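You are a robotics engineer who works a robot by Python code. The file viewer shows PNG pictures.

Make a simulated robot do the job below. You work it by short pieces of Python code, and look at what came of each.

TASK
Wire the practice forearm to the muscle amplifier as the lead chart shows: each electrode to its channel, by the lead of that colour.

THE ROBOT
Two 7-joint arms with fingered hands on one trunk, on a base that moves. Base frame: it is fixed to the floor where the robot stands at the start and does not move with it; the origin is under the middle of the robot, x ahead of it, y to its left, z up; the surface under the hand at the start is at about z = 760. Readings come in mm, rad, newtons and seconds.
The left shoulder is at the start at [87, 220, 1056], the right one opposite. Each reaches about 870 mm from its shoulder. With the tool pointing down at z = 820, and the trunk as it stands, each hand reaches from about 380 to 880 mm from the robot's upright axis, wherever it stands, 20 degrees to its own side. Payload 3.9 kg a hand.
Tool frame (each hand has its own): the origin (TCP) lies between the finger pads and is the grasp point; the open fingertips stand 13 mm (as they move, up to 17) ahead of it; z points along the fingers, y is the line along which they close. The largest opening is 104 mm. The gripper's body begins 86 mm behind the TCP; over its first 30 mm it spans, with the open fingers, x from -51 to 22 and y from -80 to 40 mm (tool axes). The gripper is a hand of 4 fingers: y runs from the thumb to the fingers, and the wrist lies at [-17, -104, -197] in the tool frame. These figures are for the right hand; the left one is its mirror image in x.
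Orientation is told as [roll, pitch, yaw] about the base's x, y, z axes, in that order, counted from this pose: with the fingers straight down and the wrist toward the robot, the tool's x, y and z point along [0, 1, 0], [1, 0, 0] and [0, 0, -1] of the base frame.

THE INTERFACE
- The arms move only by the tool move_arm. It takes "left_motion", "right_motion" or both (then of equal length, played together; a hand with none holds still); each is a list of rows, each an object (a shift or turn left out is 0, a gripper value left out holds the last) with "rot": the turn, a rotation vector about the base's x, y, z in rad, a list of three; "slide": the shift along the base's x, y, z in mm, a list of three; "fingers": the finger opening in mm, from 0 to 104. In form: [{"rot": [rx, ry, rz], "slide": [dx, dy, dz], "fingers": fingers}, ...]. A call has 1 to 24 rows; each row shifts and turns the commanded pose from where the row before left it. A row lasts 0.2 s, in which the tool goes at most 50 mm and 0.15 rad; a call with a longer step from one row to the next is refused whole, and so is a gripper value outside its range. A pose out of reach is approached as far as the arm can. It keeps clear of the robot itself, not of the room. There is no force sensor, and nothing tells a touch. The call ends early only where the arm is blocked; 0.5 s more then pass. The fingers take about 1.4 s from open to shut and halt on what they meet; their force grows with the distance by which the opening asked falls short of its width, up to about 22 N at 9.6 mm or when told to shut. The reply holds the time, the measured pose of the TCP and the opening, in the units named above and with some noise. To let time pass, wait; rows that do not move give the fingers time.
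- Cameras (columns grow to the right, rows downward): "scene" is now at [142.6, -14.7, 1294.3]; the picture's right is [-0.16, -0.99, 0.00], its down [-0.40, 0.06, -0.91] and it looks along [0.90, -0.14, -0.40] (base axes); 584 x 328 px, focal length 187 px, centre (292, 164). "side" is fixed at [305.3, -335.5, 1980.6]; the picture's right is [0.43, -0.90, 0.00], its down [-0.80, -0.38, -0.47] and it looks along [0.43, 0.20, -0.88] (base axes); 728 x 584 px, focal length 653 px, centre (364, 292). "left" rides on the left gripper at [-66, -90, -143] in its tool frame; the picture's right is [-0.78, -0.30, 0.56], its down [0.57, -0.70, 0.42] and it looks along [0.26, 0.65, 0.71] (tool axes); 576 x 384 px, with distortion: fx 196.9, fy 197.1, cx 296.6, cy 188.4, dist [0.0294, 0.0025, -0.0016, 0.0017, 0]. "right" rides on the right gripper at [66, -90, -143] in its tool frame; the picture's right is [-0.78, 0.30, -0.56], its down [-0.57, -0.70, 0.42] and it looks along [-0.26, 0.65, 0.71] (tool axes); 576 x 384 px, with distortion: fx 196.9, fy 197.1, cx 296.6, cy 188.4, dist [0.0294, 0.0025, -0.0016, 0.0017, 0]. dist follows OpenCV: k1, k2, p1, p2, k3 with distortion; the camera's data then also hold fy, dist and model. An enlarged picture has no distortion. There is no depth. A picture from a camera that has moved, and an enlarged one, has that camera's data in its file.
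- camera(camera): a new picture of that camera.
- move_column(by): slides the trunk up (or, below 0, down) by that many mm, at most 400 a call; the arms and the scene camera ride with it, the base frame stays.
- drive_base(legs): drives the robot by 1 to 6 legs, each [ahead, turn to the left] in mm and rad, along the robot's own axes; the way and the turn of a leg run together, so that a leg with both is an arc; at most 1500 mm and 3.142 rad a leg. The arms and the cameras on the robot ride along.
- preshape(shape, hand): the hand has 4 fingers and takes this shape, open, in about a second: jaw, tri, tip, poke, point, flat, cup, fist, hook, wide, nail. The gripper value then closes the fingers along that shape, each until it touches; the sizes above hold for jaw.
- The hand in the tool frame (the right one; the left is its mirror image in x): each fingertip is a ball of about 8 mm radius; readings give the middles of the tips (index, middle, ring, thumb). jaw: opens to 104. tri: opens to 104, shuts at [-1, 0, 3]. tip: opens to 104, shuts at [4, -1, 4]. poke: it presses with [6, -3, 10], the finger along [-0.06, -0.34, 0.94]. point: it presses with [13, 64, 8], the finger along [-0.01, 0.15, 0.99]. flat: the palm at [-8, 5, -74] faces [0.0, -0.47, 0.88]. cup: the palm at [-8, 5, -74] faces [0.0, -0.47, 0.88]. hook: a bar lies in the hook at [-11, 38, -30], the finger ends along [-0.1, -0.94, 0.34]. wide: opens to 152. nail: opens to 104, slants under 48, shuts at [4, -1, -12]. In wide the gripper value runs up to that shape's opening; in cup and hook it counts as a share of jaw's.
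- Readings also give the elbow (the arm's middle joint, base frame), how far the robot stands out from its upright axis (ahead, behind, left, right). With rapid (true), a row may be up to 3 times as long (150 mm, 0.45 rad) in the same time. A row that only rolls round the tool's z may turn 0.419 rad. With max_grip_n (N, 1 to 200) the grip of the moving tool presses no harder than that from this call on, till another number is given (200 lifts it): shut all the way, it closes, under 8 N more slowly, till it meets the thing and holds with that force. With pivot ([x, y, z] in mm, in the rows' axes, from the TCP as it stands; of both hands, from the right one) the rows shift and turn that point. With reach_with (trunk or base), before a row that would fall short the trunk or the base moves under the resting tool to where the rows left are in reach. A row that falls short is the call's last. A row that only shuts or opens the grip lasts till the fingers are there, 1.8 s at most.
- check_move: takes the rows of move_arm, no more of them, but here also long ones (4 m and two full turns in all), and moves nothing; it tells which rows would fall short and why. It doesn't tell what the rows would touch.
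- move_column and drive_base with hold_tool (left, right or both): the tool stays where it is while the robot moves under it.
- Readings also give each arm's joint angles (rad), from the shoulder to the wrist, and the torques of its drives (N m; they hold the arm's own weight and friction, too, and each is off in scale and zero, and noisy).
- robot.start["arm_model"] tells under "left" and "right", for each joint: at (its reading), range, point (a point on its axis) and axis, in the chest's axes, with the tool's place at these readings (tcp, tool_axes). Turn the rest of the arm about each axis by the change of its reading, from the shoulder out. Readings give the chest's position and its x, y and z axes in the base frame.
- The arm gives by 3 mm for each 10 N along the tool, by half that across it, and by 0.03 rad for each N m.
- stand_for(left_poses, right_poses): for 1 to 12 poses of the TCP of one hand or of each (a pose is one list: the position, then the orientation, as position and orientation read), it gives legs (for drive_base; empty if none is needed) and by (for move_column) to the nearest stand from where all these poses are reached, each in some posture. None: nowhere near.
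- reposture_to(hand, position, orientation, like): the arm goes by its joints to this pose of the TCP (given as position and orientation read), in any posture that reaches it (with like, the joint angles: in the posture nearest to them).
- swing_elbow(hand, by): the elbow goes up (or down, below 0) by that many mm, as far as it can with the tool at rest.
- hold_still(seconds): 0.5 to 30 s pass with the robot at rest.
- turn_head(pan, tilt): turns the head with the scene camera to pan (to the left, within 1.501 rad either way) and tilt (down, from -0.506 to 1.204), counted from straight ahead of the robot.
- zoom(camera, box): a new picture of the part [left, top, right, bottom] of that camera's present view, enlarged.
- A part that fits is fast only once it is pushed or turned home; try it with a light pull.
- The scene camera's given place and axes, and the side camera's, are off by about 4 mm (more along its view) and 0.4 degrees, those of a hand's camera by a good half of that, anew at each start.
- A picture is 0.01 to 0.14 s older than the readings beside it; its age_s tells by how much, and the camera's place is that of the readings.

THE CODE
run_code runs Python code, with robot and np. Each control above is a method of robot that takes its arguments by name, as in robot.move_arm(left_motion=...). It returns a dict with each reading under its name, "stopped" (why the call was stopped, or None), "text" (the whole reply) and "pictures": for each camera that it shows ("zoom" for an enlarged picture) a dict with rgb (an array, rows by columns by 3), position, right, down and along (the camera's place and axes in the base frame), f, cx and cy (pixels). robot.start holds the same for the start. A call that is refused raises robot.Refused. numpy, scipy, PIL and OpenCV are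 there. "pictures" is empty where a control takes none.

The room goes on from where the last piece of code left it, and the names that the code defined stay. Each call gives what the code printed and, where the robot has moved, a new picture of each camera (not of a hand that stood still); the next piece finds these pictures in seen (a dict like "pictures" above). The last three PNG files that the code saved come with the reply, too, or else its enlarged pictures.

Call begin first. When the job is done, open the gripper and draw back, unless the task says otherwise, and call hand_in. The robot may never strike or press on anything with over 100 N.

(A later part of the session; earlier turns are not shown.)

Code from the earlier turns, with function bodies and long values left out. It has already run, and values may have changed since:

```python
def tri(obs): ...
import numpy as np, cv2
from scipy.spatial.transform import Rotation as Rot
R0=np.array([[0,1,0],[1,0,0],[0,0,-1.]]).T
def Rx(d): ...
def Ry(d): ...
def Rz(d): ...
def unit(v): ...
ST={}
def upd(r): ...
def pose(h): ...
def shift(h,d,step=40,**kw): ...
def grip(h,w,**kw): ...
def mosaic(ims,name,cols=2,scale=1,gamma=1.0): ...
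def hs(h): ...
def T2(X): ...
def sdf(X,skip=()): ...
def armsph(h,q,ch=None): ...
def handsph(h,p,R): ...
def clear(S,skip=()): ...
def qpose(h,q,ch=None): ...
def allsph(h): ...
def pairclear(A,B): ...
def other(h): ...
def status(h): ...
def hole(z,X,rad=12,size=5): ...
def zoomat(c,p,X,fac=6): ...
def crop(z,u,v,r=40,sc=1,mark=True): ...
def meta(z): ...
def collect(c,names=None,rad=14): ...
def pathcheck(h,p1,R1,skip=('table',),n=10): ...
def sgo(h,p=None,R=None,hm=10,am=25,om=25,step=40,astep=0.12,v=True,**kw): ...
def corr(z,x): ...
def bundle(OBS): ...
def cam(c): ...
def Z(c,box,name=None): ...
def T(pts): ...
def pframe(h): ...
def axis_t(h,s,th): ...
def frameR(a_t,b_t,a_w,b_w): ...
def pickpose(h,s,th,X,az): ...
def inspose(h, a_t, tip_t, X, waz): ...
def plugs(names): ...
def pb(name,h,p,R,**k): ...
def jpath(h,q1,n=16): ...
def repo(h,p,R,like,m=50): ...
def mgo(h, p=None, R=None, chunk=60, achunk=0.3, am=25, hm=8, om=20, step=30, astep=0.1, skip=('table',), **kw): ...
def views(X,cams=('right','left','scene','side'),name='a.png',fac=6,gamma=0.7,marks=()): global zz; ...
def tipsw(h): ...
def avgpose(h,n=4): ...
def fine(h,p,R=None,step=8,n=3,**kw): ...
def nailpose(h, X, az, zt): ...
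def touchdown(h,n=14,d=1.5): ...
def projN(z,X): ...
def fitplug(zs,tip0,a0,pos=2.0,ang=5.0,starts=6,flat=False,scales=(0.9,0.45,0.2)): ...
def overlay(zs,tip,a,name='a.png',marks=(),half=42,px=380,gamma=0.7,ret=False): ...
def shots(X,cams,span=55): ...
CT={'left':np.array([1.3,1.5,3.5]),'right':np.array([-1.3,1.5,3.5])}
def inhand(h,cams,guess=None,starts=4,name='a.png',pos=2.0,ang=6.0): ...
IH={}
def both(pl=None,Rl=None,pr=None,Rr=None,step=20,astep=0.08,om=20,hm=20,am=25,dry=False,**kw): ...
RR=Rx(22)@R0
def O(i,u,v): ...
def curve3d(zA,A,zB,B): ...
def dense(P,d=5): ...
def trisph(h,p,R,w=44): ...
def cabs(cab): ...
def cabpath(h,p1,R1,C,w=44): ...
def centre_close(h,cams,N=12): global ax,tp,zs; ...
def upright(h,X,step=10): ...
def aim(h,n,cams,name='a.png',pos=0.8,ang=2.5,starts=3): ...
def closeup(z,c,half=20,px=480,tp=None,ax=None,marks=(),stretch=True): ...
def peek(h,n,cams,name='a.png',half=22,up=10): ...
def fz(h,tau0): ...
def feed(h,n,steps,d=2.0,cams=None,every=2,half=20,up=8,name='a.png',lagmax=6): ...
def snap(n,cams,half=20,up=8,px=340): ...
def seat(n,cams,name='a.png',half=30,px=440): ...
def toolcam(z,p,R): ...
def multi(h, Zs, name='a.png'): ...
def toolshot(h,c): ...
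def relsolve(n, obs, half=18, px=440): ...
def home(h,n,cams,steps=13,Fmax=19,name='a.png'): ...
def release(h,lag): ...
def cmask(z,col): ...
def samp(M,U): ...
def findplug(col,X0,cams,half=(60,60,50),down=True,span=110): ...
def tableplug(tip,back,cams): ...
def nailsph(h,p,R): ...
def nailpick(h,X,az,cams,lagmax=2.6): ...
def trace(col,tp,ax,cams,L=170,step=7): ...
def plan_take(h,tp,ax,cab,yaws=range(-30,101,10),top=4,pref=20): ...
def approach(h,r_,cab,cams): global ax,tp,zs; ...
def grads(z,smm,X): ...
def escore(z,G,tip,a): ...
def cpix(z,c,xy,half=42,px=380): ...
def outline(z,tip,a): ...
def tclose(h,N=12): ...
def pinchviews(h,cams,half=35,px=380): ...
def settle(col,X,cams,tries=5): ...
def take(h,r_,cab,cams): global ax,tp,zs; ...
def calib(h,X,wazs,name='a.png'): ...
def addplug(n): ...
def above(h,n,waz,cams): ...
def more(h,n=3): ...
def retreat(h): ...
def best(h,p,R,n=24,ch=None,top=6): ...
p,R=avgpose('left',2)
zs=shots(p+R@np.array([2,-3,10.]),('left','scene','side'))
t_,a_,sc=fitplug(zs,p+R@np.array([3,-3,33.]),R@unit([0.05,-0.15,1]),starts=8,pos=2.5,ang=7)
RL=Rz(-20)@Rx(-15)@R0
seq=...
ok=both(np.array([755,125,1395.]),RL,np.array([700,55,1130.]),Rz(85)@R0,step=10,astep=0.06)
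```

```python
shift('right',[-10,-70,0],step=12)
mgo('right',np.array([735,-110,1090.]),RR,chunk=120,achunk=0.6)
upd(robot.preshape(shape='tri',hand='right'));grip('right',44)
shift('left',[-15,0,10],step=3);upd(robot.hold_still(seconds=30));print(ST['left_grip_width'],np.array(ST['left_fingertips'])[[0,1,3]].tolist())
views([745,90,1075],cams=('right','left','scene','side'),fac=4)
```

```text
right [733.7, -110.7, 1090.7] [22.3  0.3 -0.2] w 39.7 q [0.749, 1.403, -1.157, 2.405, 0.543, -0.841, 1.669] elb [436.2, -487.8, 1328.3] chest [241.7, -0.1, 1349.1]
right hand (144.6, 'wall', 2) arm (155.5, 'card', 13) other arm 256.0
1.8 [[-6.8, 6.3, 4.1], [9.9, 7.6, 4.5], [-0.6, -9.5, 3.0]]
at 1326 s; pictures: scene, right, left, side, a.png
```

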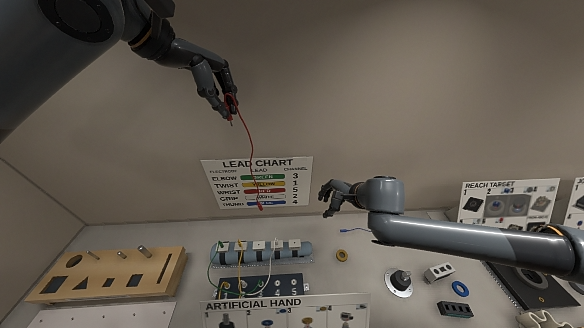

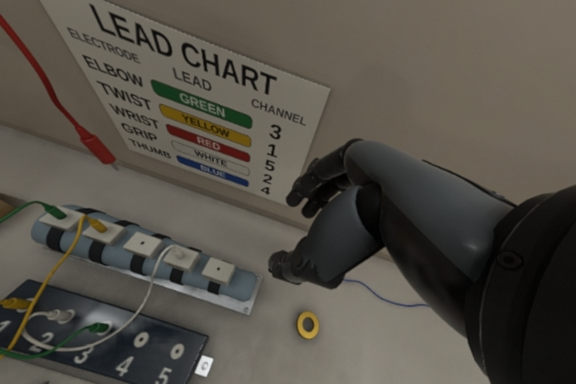

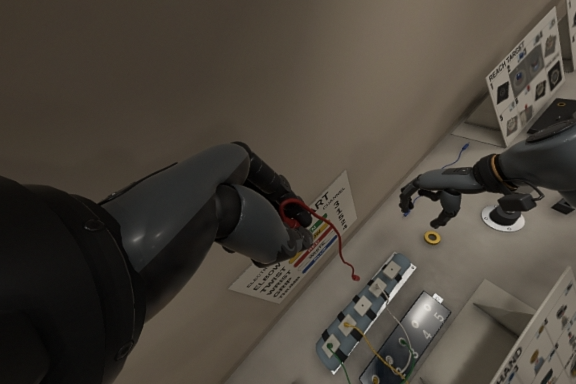

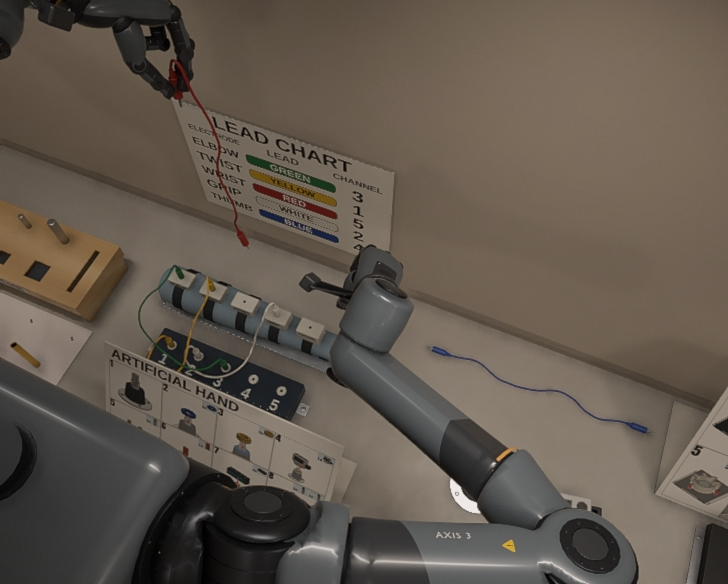

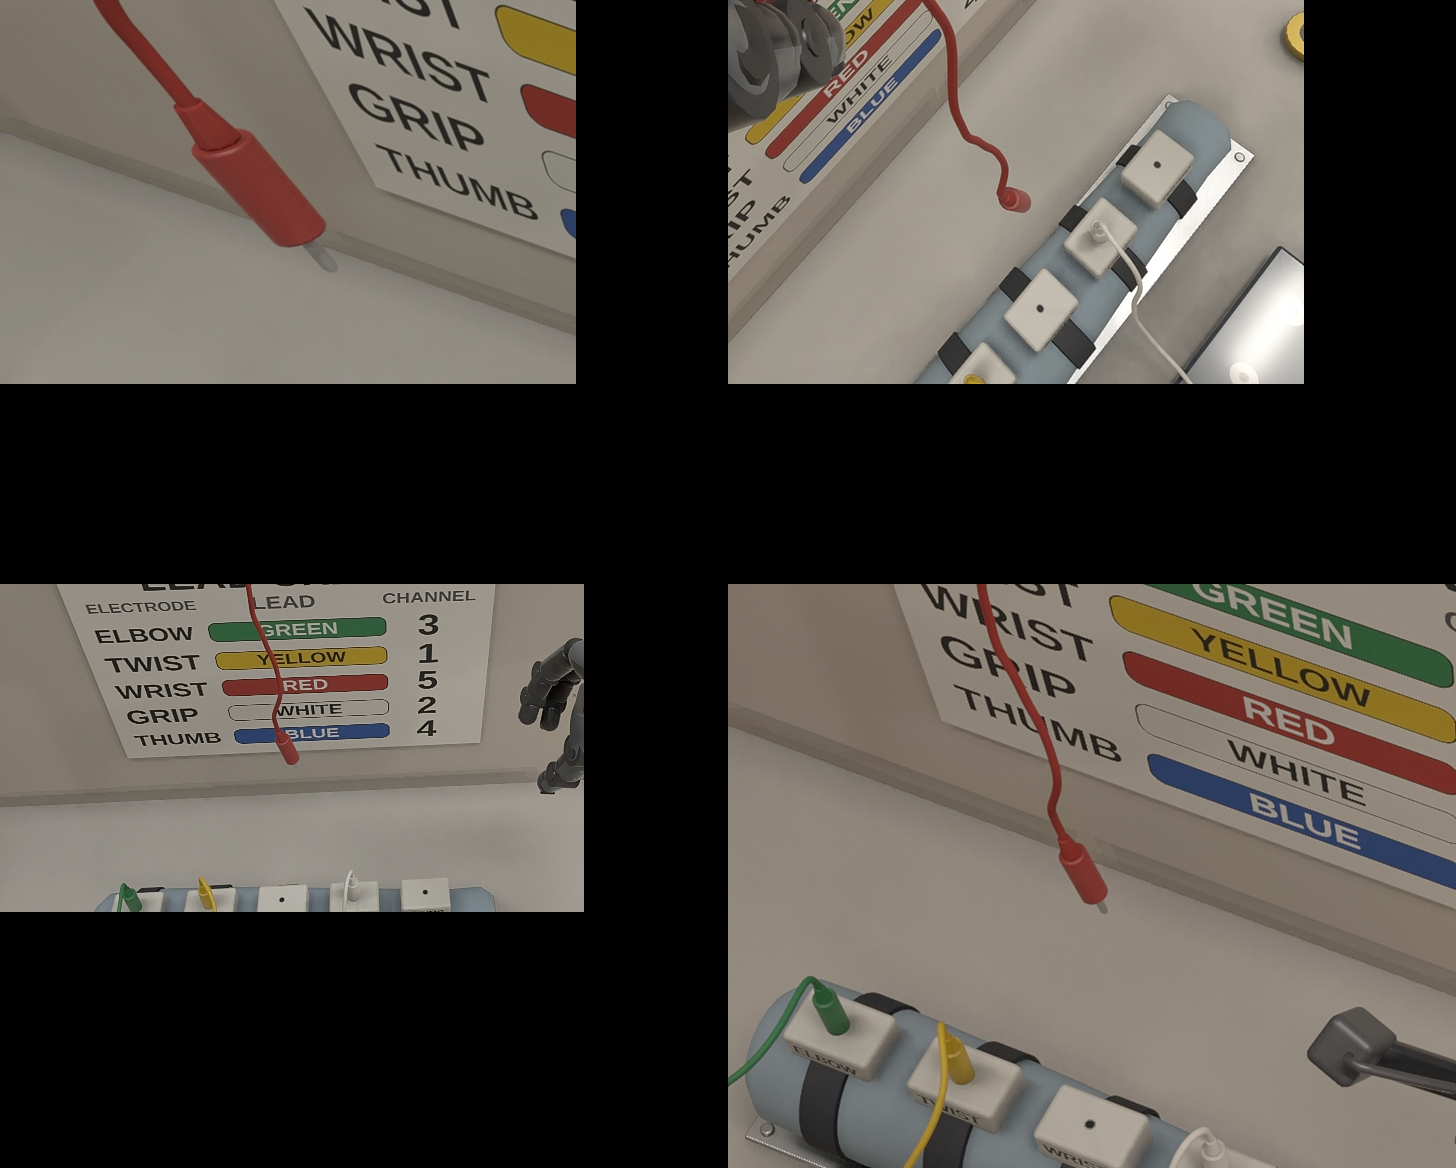

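```python
X,e=tri([O(0,260,190),O(3,1085,875),O(2,288,750)]);print(X,e)
settle('red',X,('side',))
cams=('right','scene','side','left');zs,tp,ax=findplug('red',X,cams[:3],half=(25,25,25));cab=trace('red',tp,ax,cams[:3]);PT=plan_take('right',tp,ax,cab,pref=25,top=8)
```

```text
[ 743.29   92.7  1075.79] [0.41, 0.54, 0.71]
swing [0.01 0.01]
found red [ 744.74   88.34 1047.89] [ 0.02 -0.19 -0.98] 53.5 [80, 79, 90]
score 4.4 cable 7.9 yaw 70 tx -22 ty -5 env 84 other 124 [17.31  5.44 69.55] [ 0.88 -0.36 -0.3 ] True
score 4.3 cable 8.1 yaw 40 tx -28 ty -5 env 94 other 140 [18.9   1.97 39.68] [ 0.6  -0.74 -0.32] True
score 4.3 cable 11.9 yaw 80 tx -22 ty -5 env 59 other 125 [19.15  6.11 79.7 ] [ 0.92 -0.2  -0.33] True
score 4.1 cable 11.0 yaw 50 tx -28 ty -5 env 87 other 139 [20.13  3.44 49.52] [ 0.7  -0.63 -0.34] True
score 3.9 cable 14.5 yaw 60 tx -28 ty -5 env 82 other 138 [21.61  4.68 59.48] [ 0.79 -0.5  -0.37] True
score 3.5 cable 7.8 yaw -20 tx -28 ty -5 env 127 other 156 [ 17.75  -8.88 -18.4 ] [-0.26 -0.92 -0.3 ] True
score 3.5 cable 7.7 yaw 30 tx -28 ty -12 env 110 other 163 [17.89 -5.79 31.03] [ 0.52 -0.8  -0.31] True
score 3.0 cable 7.4 yaw 10 tx -28 ty -12 env 122 other 170 [16.78 -9.41 11.86] [ 0.24 -0.93 -0.28] True
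at 1328 s; pictures: scene, side, b.png
```

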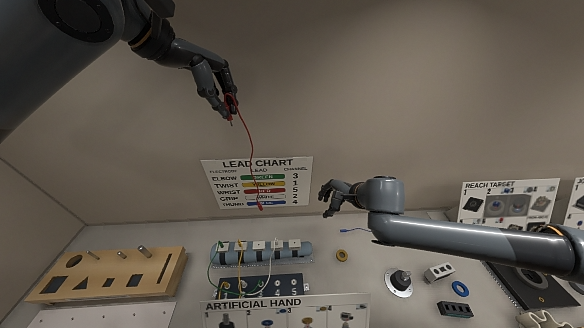

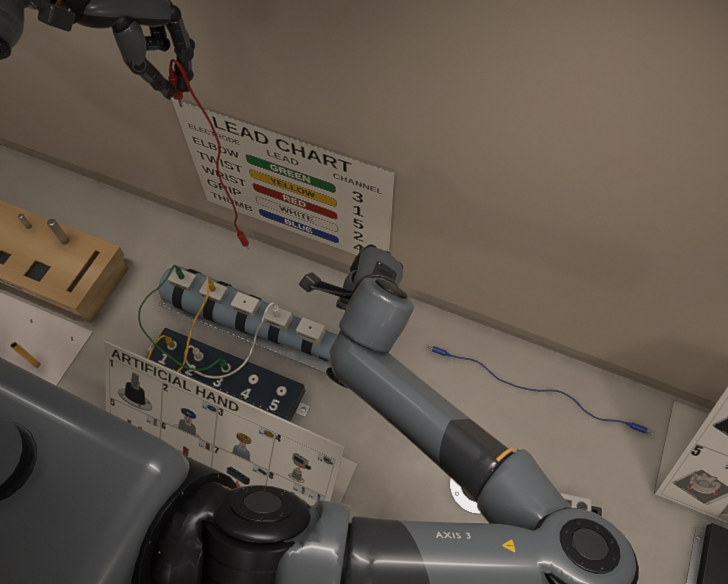

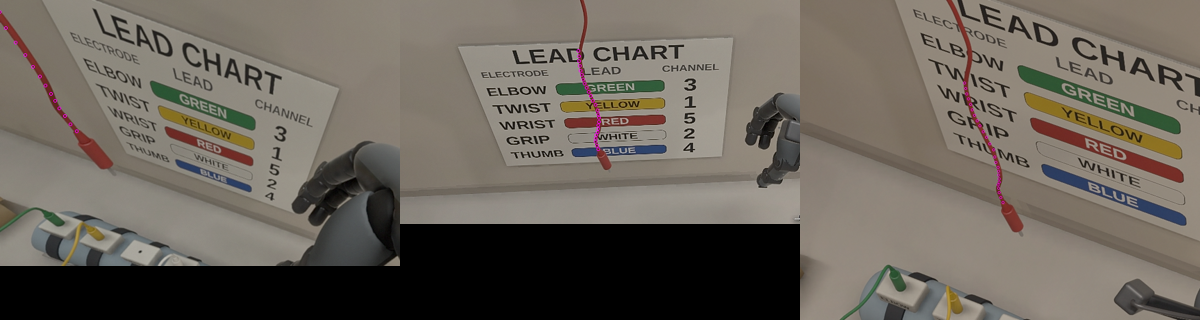

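```python
cams=('right','scene','side','left');print(approach('right',PT[0],cab,cams))
```

```text
cable clearance on the way 66.0
right [810.5, 65.7, 1059.3] [17.4  5.4 69.6] w 43.9 q [1.276, 0.576, -1.251, 1.389, 1.792, -0.99, -0.19] elb [607.8, -289.3, 1311.6] chest [240.9, -1.4, 1351.3]
right hand (17.9, 'wall', 27) arm (43.9, 'wall', 14) other arm 130.1
[ 744.73   89.18 1048.51] [ 0.01 -0.19 -0.98] [86, 73, 80, 5]
[ 745.19   88.32 1047.27] [ 0.   -0.21 -0.98] [75, 73, 79, 32] pinch point off [-0.49  0.15  1.66] [-0.37 -0.1   0.92]
right [744.6, 93.6, 1082.2] [17.4  5.4 69.5] w 43.9 q [1.312, 0.677, -1.307, 1.716, 1.691, -0.904, 0.091] elb [601.5, -315.0, 1324.5] chest [241.3, -0.4, 1346.6]
True
at 1337 s; pictures: scene, right, side, a.png
```

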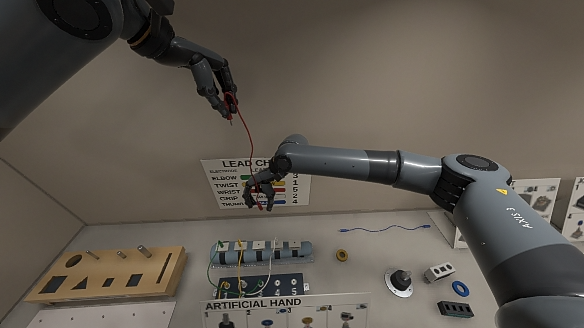

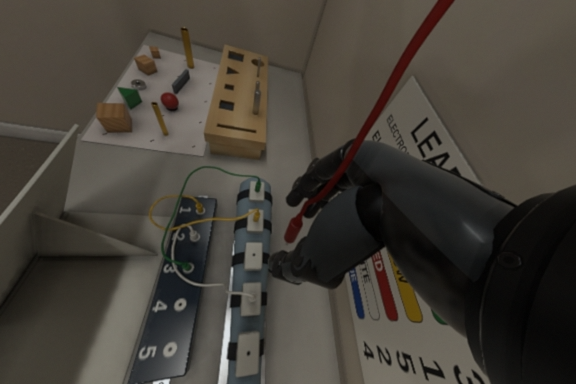

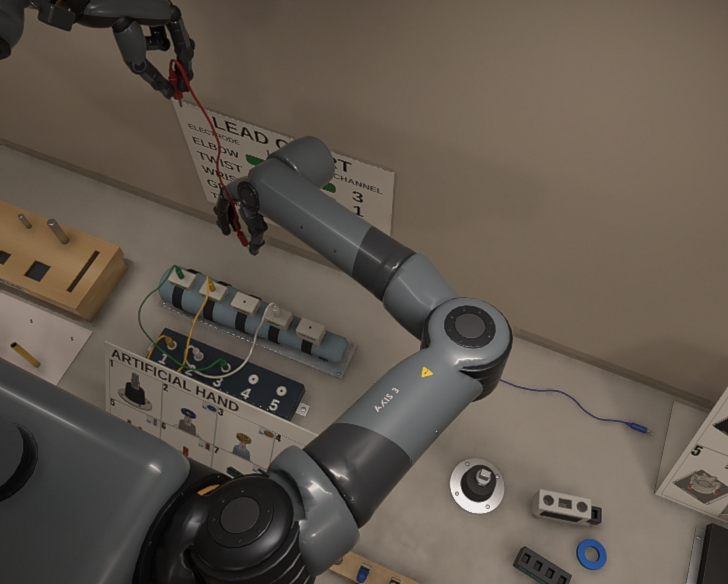

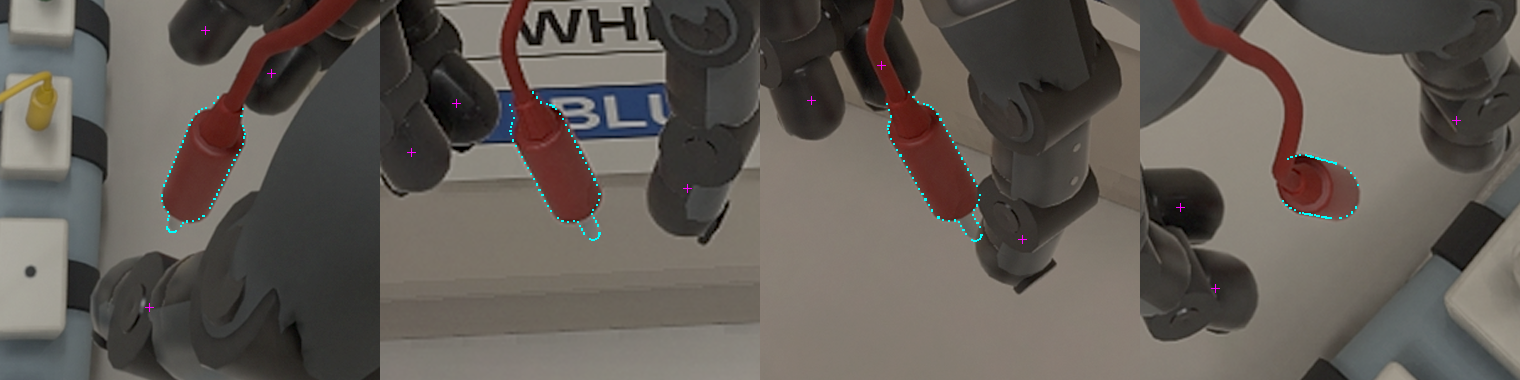

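```python
p,R=avgpose('right',2);e=R.T@(tp-30*ax-p)-CT['right'];print(e)
shift('right',R@(e*[0,0,0.7]+[-0.6,0,0]),step=3);tclose('right');ims=pinchviews('right',cams)
shift('left',[0,0,-15],step=8);grip('right',0,max_grip_n=20)
for k in range(3):
    upd(robot.hold_still(seconds=1.5));print(ST['right_grip_width'],np.array(ST['right_fingertips'])[[0,1,3]].tolist())
grip('right',0,max_grip_n=12);upd(robot.hold_still(seconds=1));ims+=pinchviews('right',cams);mosaic(ims,'a.png',cols=4)
```

```text
[-0.57  0.08  1.64]
right 4.0 [[8.4, 10.4, 4.2], [-11.3, 4.4, 4.2], [0.0, -10.0, 2.1]]
0.0 [[8.5, 11.6, 3.8], [-10.9, 0.0, 1.8], [-0.3, -7.8, 2.3]]
0.0 [[8.5, 11.6, 3.8], [-11.3, 0.0, 2.6], [-0.3, -7.8, 2.3]]
0.6 [[8.5, 11.6, 3.8], [-11.5, 1.5, 1.8], [-0.3, -7.8, 2.3]]
at 1351 s; pictures: scene, right, left, side, a.png
```

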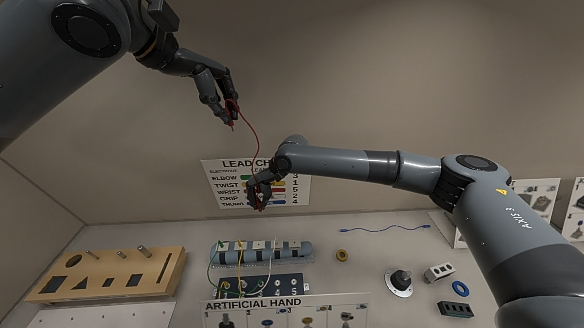

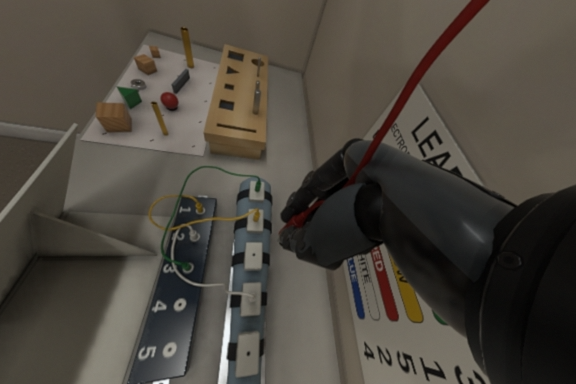

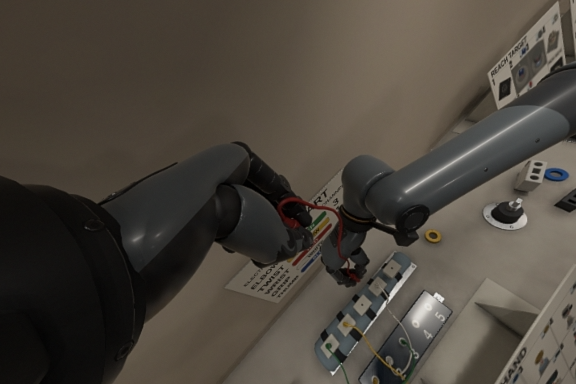

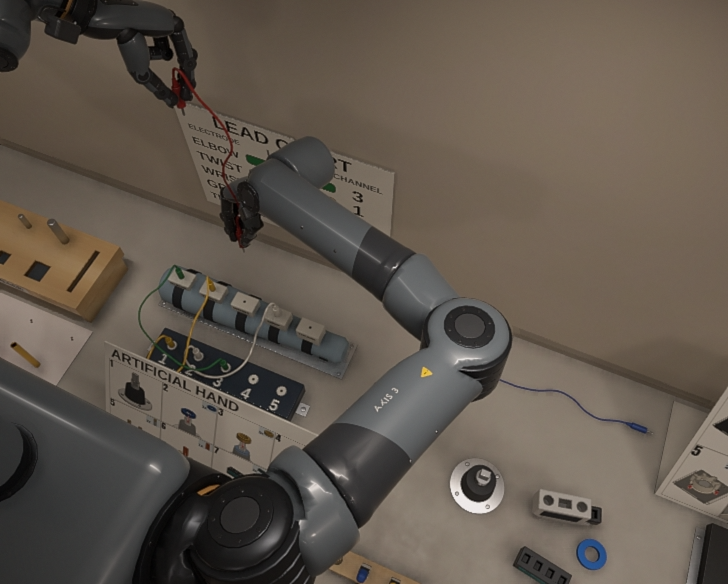

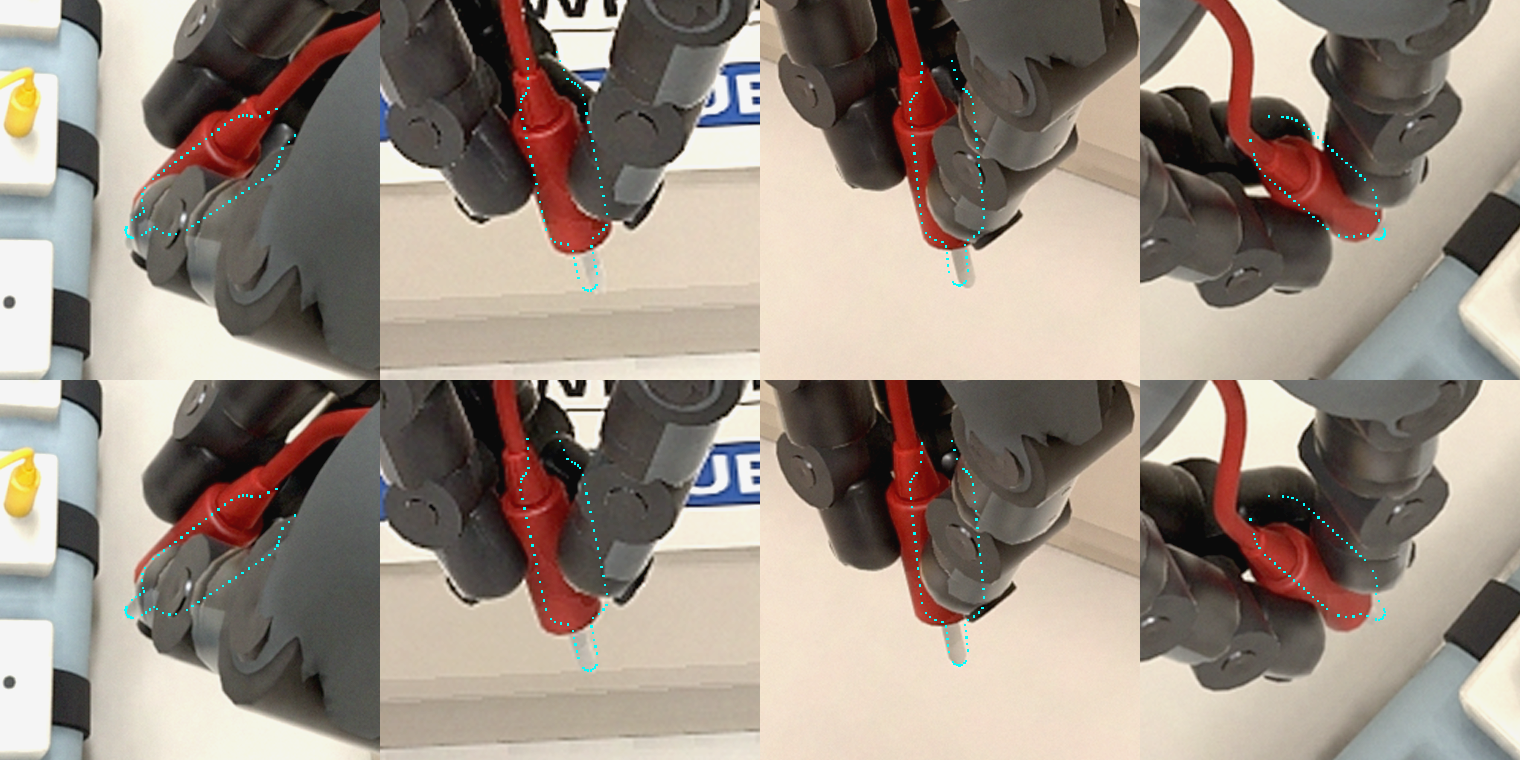

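```python
def centre(h,CTx,cams,tries=3):
    global tp,ax,zs
    for k in range(tries):
        zs=shots(tp-20*ax,cams);tp,ax,sc=fitplug(zs,tp,ax,starts=4,pos=2,ang=4);p,R=avgpose(h,3);e=R.T@(tp-30*ax-p)-CTx;print('off',e,R.T@ax,sc)
        if np.linalg.norm(e)>8: print('too far');return False
        if abs(e[0])<0.6 and np.linalg.norm(e)<2: break
        shift(h,R@e*0.75,step=3);upd(robot.hold_still(seconds=1))
    return True
def squeeze_test(h,cams,ims):
    shift(other(h),[0,0,-12],step=8);grip(h,0,max_grip_n=20)
    for k in range(2):
        upd(robot.hold_still(seconds=1.5));print(ST[h+'_grip_width'],np.array(ST[h+'_fingertips'])[[0,1,3]].tolist())
    grip(h,0,max_grip_n=12);upd(robot.hold_still(seconds=1));ims+=pinchviews(h,cams);mosaic(ims,'a.png',cols=4)
shift('left',[0,0,15],step=8);grip('right',44,max_grip_n=6);upd(robot.hold_still(seconds=16));settle('red',tp-28*ax,('side',))
if centre('right',np.array([-2.4,1.5,3.5]),cams):
    ims=overlay(zs,tp,ax,marks=tipsw('right')[[0,1,3]],ret=True);tclose('right');squeeze_test('right',cams,ims)
```

```text
swing [0.05 0.04]
off [-0.36 -0.03 -1.15] [-0.37 -0.11  0.92] [67, 75, 75, 29]
right 5.0 [[7.4, 4.3, 1.7], [-11.4, 9.6, 4.3], [0.3, -10.6, 2.1]]
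2.8 [[7.1, 2.6, 1.5], [-10.8, 11.5, 4.9], [0.4, -6.8, 2.3]]
1.6 [[7.1, 2.6, 1.5], [-10.8, 11.5, 4.9], [2.3, -6.4, 2.0]]
at 1385 s; pictures: scene, side, a.png
```

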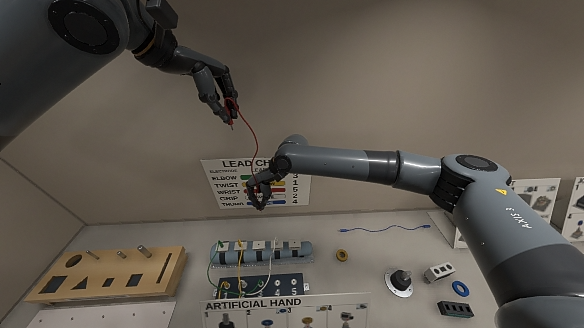

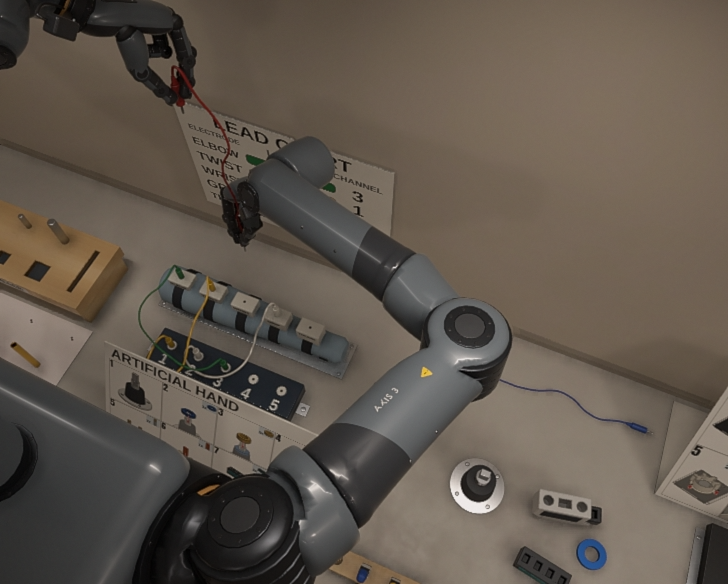

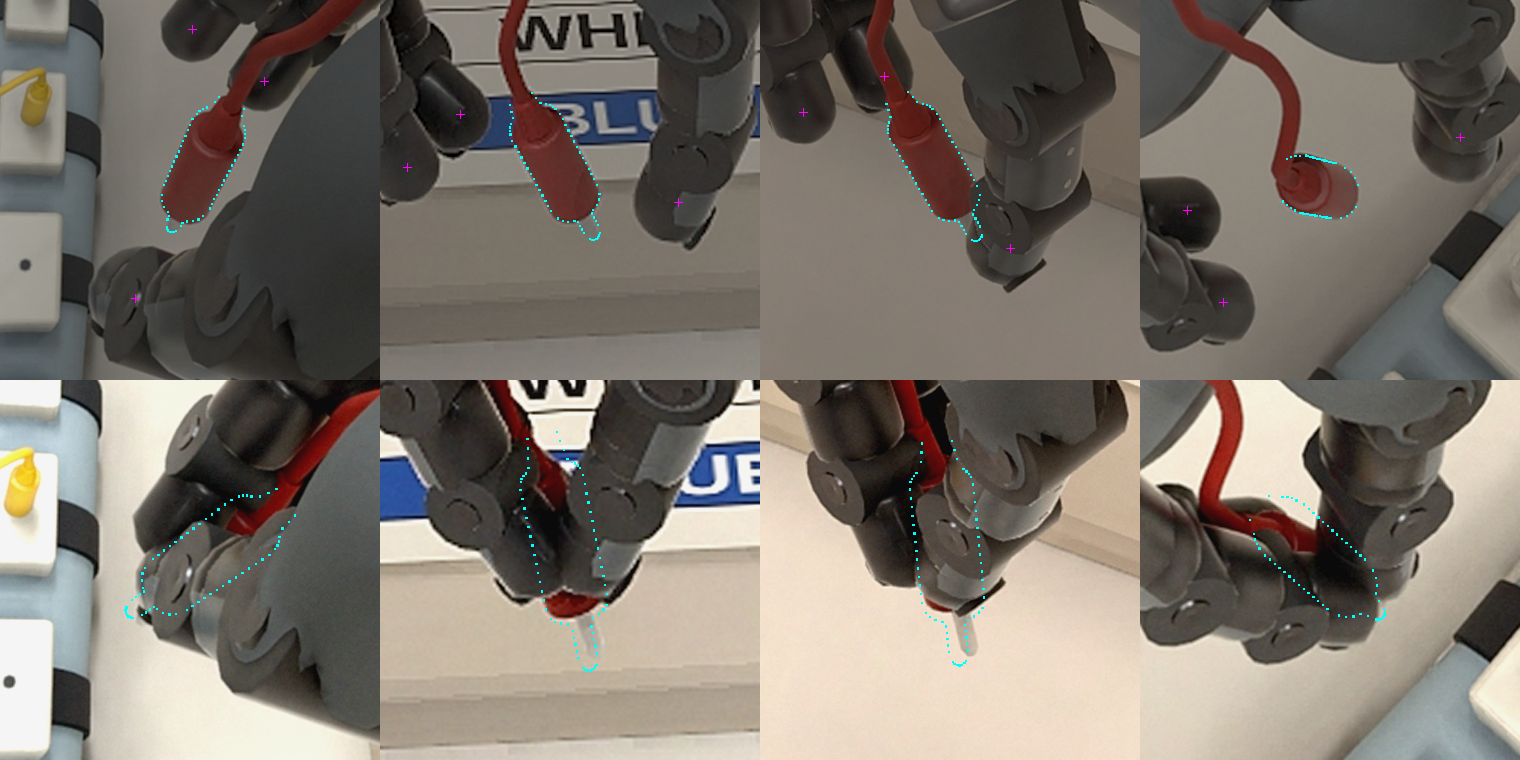

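```python
shift('left',[0,0,12],step=8);grip('right',44,max_grip_n=6);upd(robot.hold_still(seconds=16));settle('red',tp-28*ax,('side',))
shift('right',pose('right')[1]@np.array([-0.9,0,-0.8]),step=2);upd(robot.hold_still(seconds=1))
if centre('right',np.array([-1.8,1.5,3.5]),cams):
    ims=overlay(zs,tp,ax,marks=tipsw('right')[[0,1,3]],ret=True);tclose('right');squeeze_test('right',cams,ims)
```

```text
swing [1.79 4.14]
swing [0.34 0.05]
off [-0.3  -1.06 -0.14] [-0.37 -0.1   0.92] [71, 73, 78, 30]
right 1.4 [[6.7, 2.6, 2.6], [-10.9, 10.8, 3.4], [1.1, -9.0, 1.5]]
0.3 [[6.7, 2.6, 2.6], [-12.0, 9.2, 5.3], [1.6, -7.7, 1.1]]
0.3 [[6.7, 2.6, 2.6], [-12.0, 9.2, 5.3], [1.6, -7.7, 1.1]]
at 1443 s; pictures: scene, side, a.png
```

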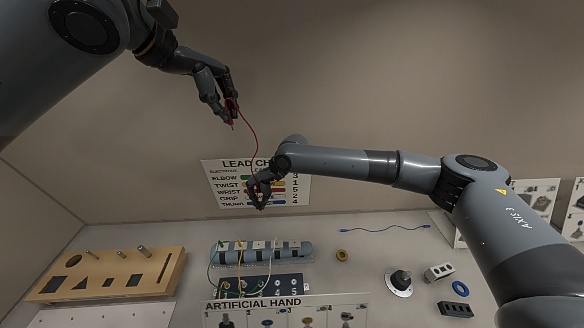

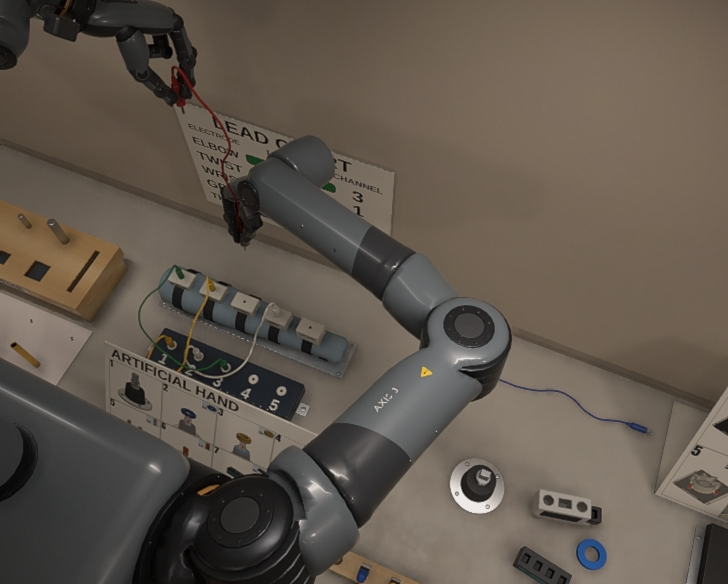

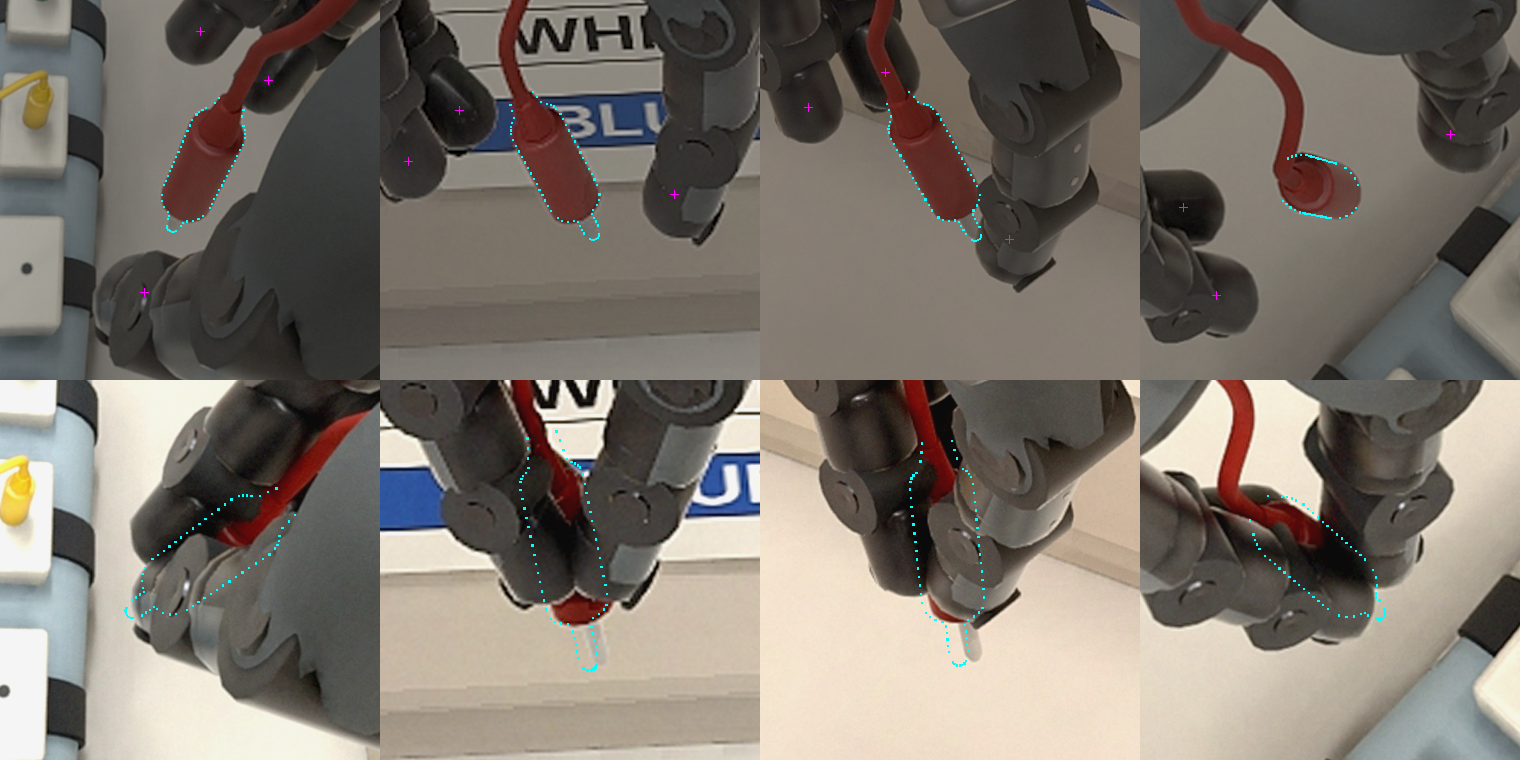

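```python
shift('left',[0,0,12],step=8);grip('right',44,max_grip_n=6);upd(robot.hold_still(seconds=10))
p,R=avgpose('right',2);c_=tp-30*ax;Rn=Rot.from_rotvec(np.radians(7)*R[:,1]).as_matrix()@R
if (Rn.T@ax)[0]<(R.T@ax)[0]: Rn=Rot.from_rotvec(-np.radians(7)*R[:,1]).as_matrix()@R
CTR=np.array([-1.4,5.5,3.5]);print(Rn.T@ax);fine('right',c_-Rn@CTR,Rn,step=3);upd(robot.hold_still(seconds=20));settle('red',tp-28*ax,('side',))
if centre('right',CTR,cams):
    ims=overlay(zs,tp,ax,marks=tipsw('right')[[0,1,3]],ret=True);tclose('right');squeeze_test('right',cams,ims)
```

```text
[-0.25 -0.1   0.96]
swing [0.03 0.02]
off [ 4.24 -1.72  1.71] [-0.26 -0.11  0.96] [76, 78, 77, 31]
off [ 5.16 -0.78  0.83] [-0.25 -0.11  0.96] [56, 73, 81, 29]
off [ 5.59 -0.72  1.17] [-0.26 -0.09  0.96] [7, 75, 83, 27]
right 0.2 [[8.6, 12.0, 5.6], [-10.8, 5.9, 3.5], [-1.4, -9.8, 2.9]]
0.1 [[8.6, 12.0, 5.6], [-11.1, 3.1, 1.9], [-0.1, -9.4, 2.8]]
0.1 [[8.6, 12.0, 5.6], [-11.1, 3.1, 1.9], [-0.1, -9.4, 2.8]]
at 1502 s; pictures: scene, right, side, a.png
```

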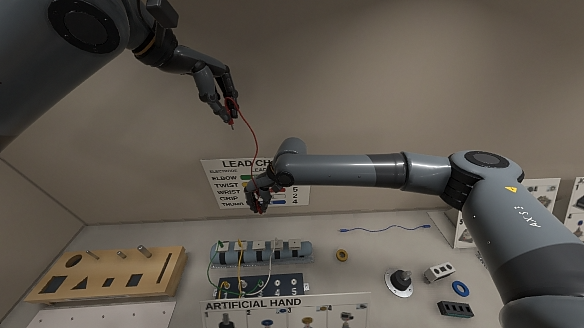

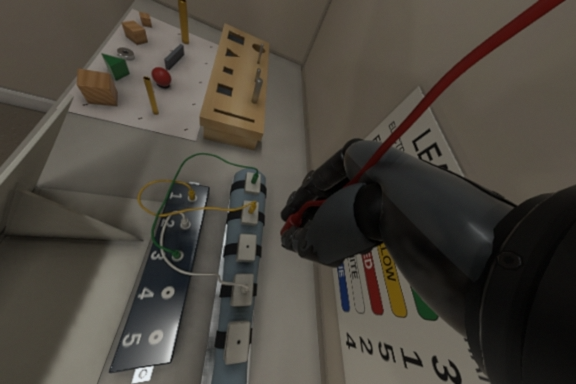

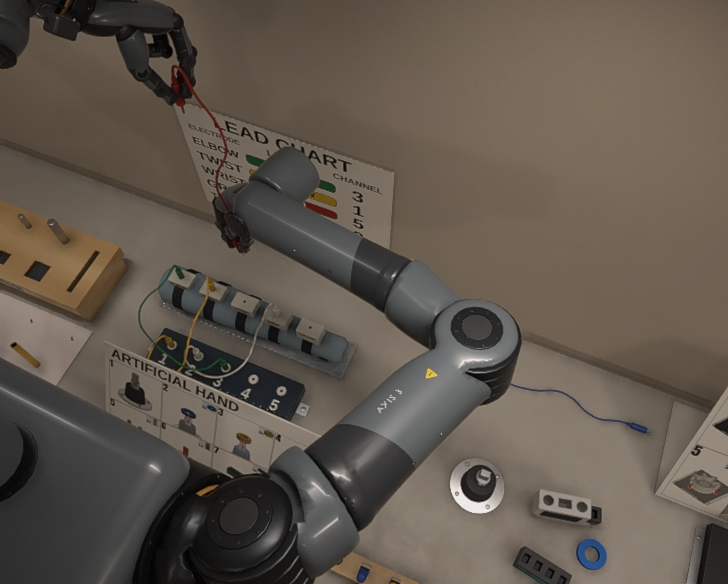

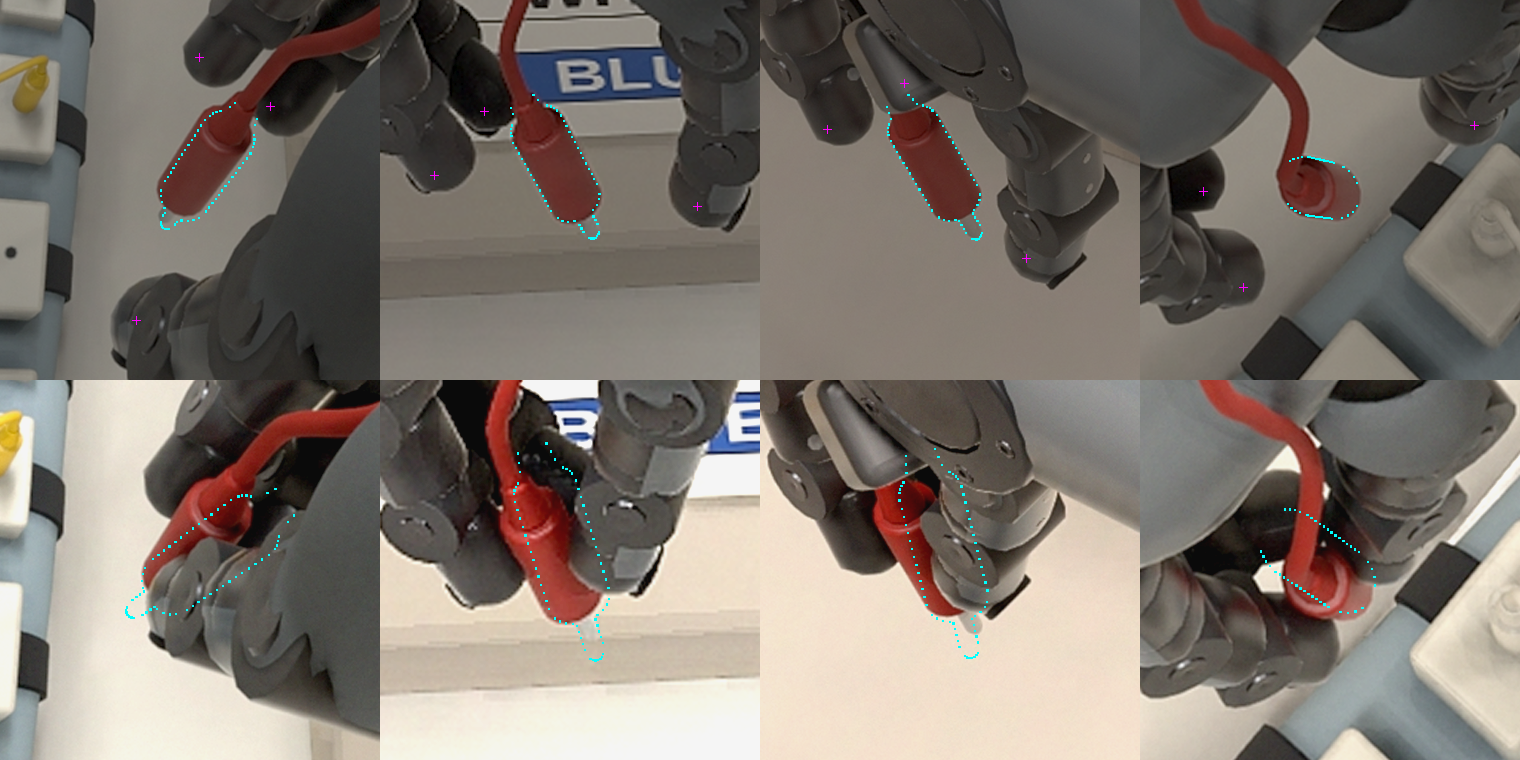

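```python
shift('left',[0,0,12],step=8);grip('right',44,max_grip_n=6);upd(robot.hold_still(seconds=1))
p,R=pose('right');shift('right',R@np.array([-45,0,0.]),step=8);status('right')
shift('right',[0,-70,0],step=15);mgo('right',np.array([745,-110,1090.]),RR,chunk=120,achunk=0.6)
RL2=Rz(-80)@Rx(-12)@R0;print(pathcheck('left',np.array([760,110,1405.]),RL2))
mgo('left',np.array([760,110,1405.]),RL2,step=3,astep=0.04,achunk=0.6);upd(robot.hold_still(seconds=30));print(ST['left_grip_width'],np.array(ST['left_fingertips'])[[0,1,3]].tolist())
views([735,95,1075],cams=('right','left','scene','side'),fac=4)
```

```text
right hand (64.4, 'wall', 15) arm (105.3, 'wall', 14) other arm 112.9
right [745.9, -111.6, 1090.8] [21.9 -0.2  0.1] w 43.2 q [0.771, 1.382, -1.18, 2.365, 0.539, -0.827, 1.656] elb [445.9, -485.2, 1329.7] chest [241.9, -1.3, 1353.4]
right hand (132.7, 'wall', 2) arm (157.4, 'card', 13) other arm 248.5
((57.9, 'wall', 27), (88.3, 'wall', 14), 238.1, array([ 1.29,  0.93, -0.4 ,  1.62,  2.01, -1.78, -0.18]))
left [762.2, 109.9, 1404.3] [-12.3   0.  -80.2] w 1.7 q [1.29, 0.909, -0.393, 1.609, 1.997, -1.794, -0.185] elb [573.9, 380.6, 1374.1] chest [242.5, -0.1, 1354.2]
left hand (54.5, 'wall', 27) arm (84.8, 'wall', 14) other arm 238.5
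1.7 [[-6.8, 6.3, 4.1], [11.3, 8.9, 3.8], [-1.1, -10.3, 1.6]]
at 1552 s; pictures: scene, right, left, side, a.png
```

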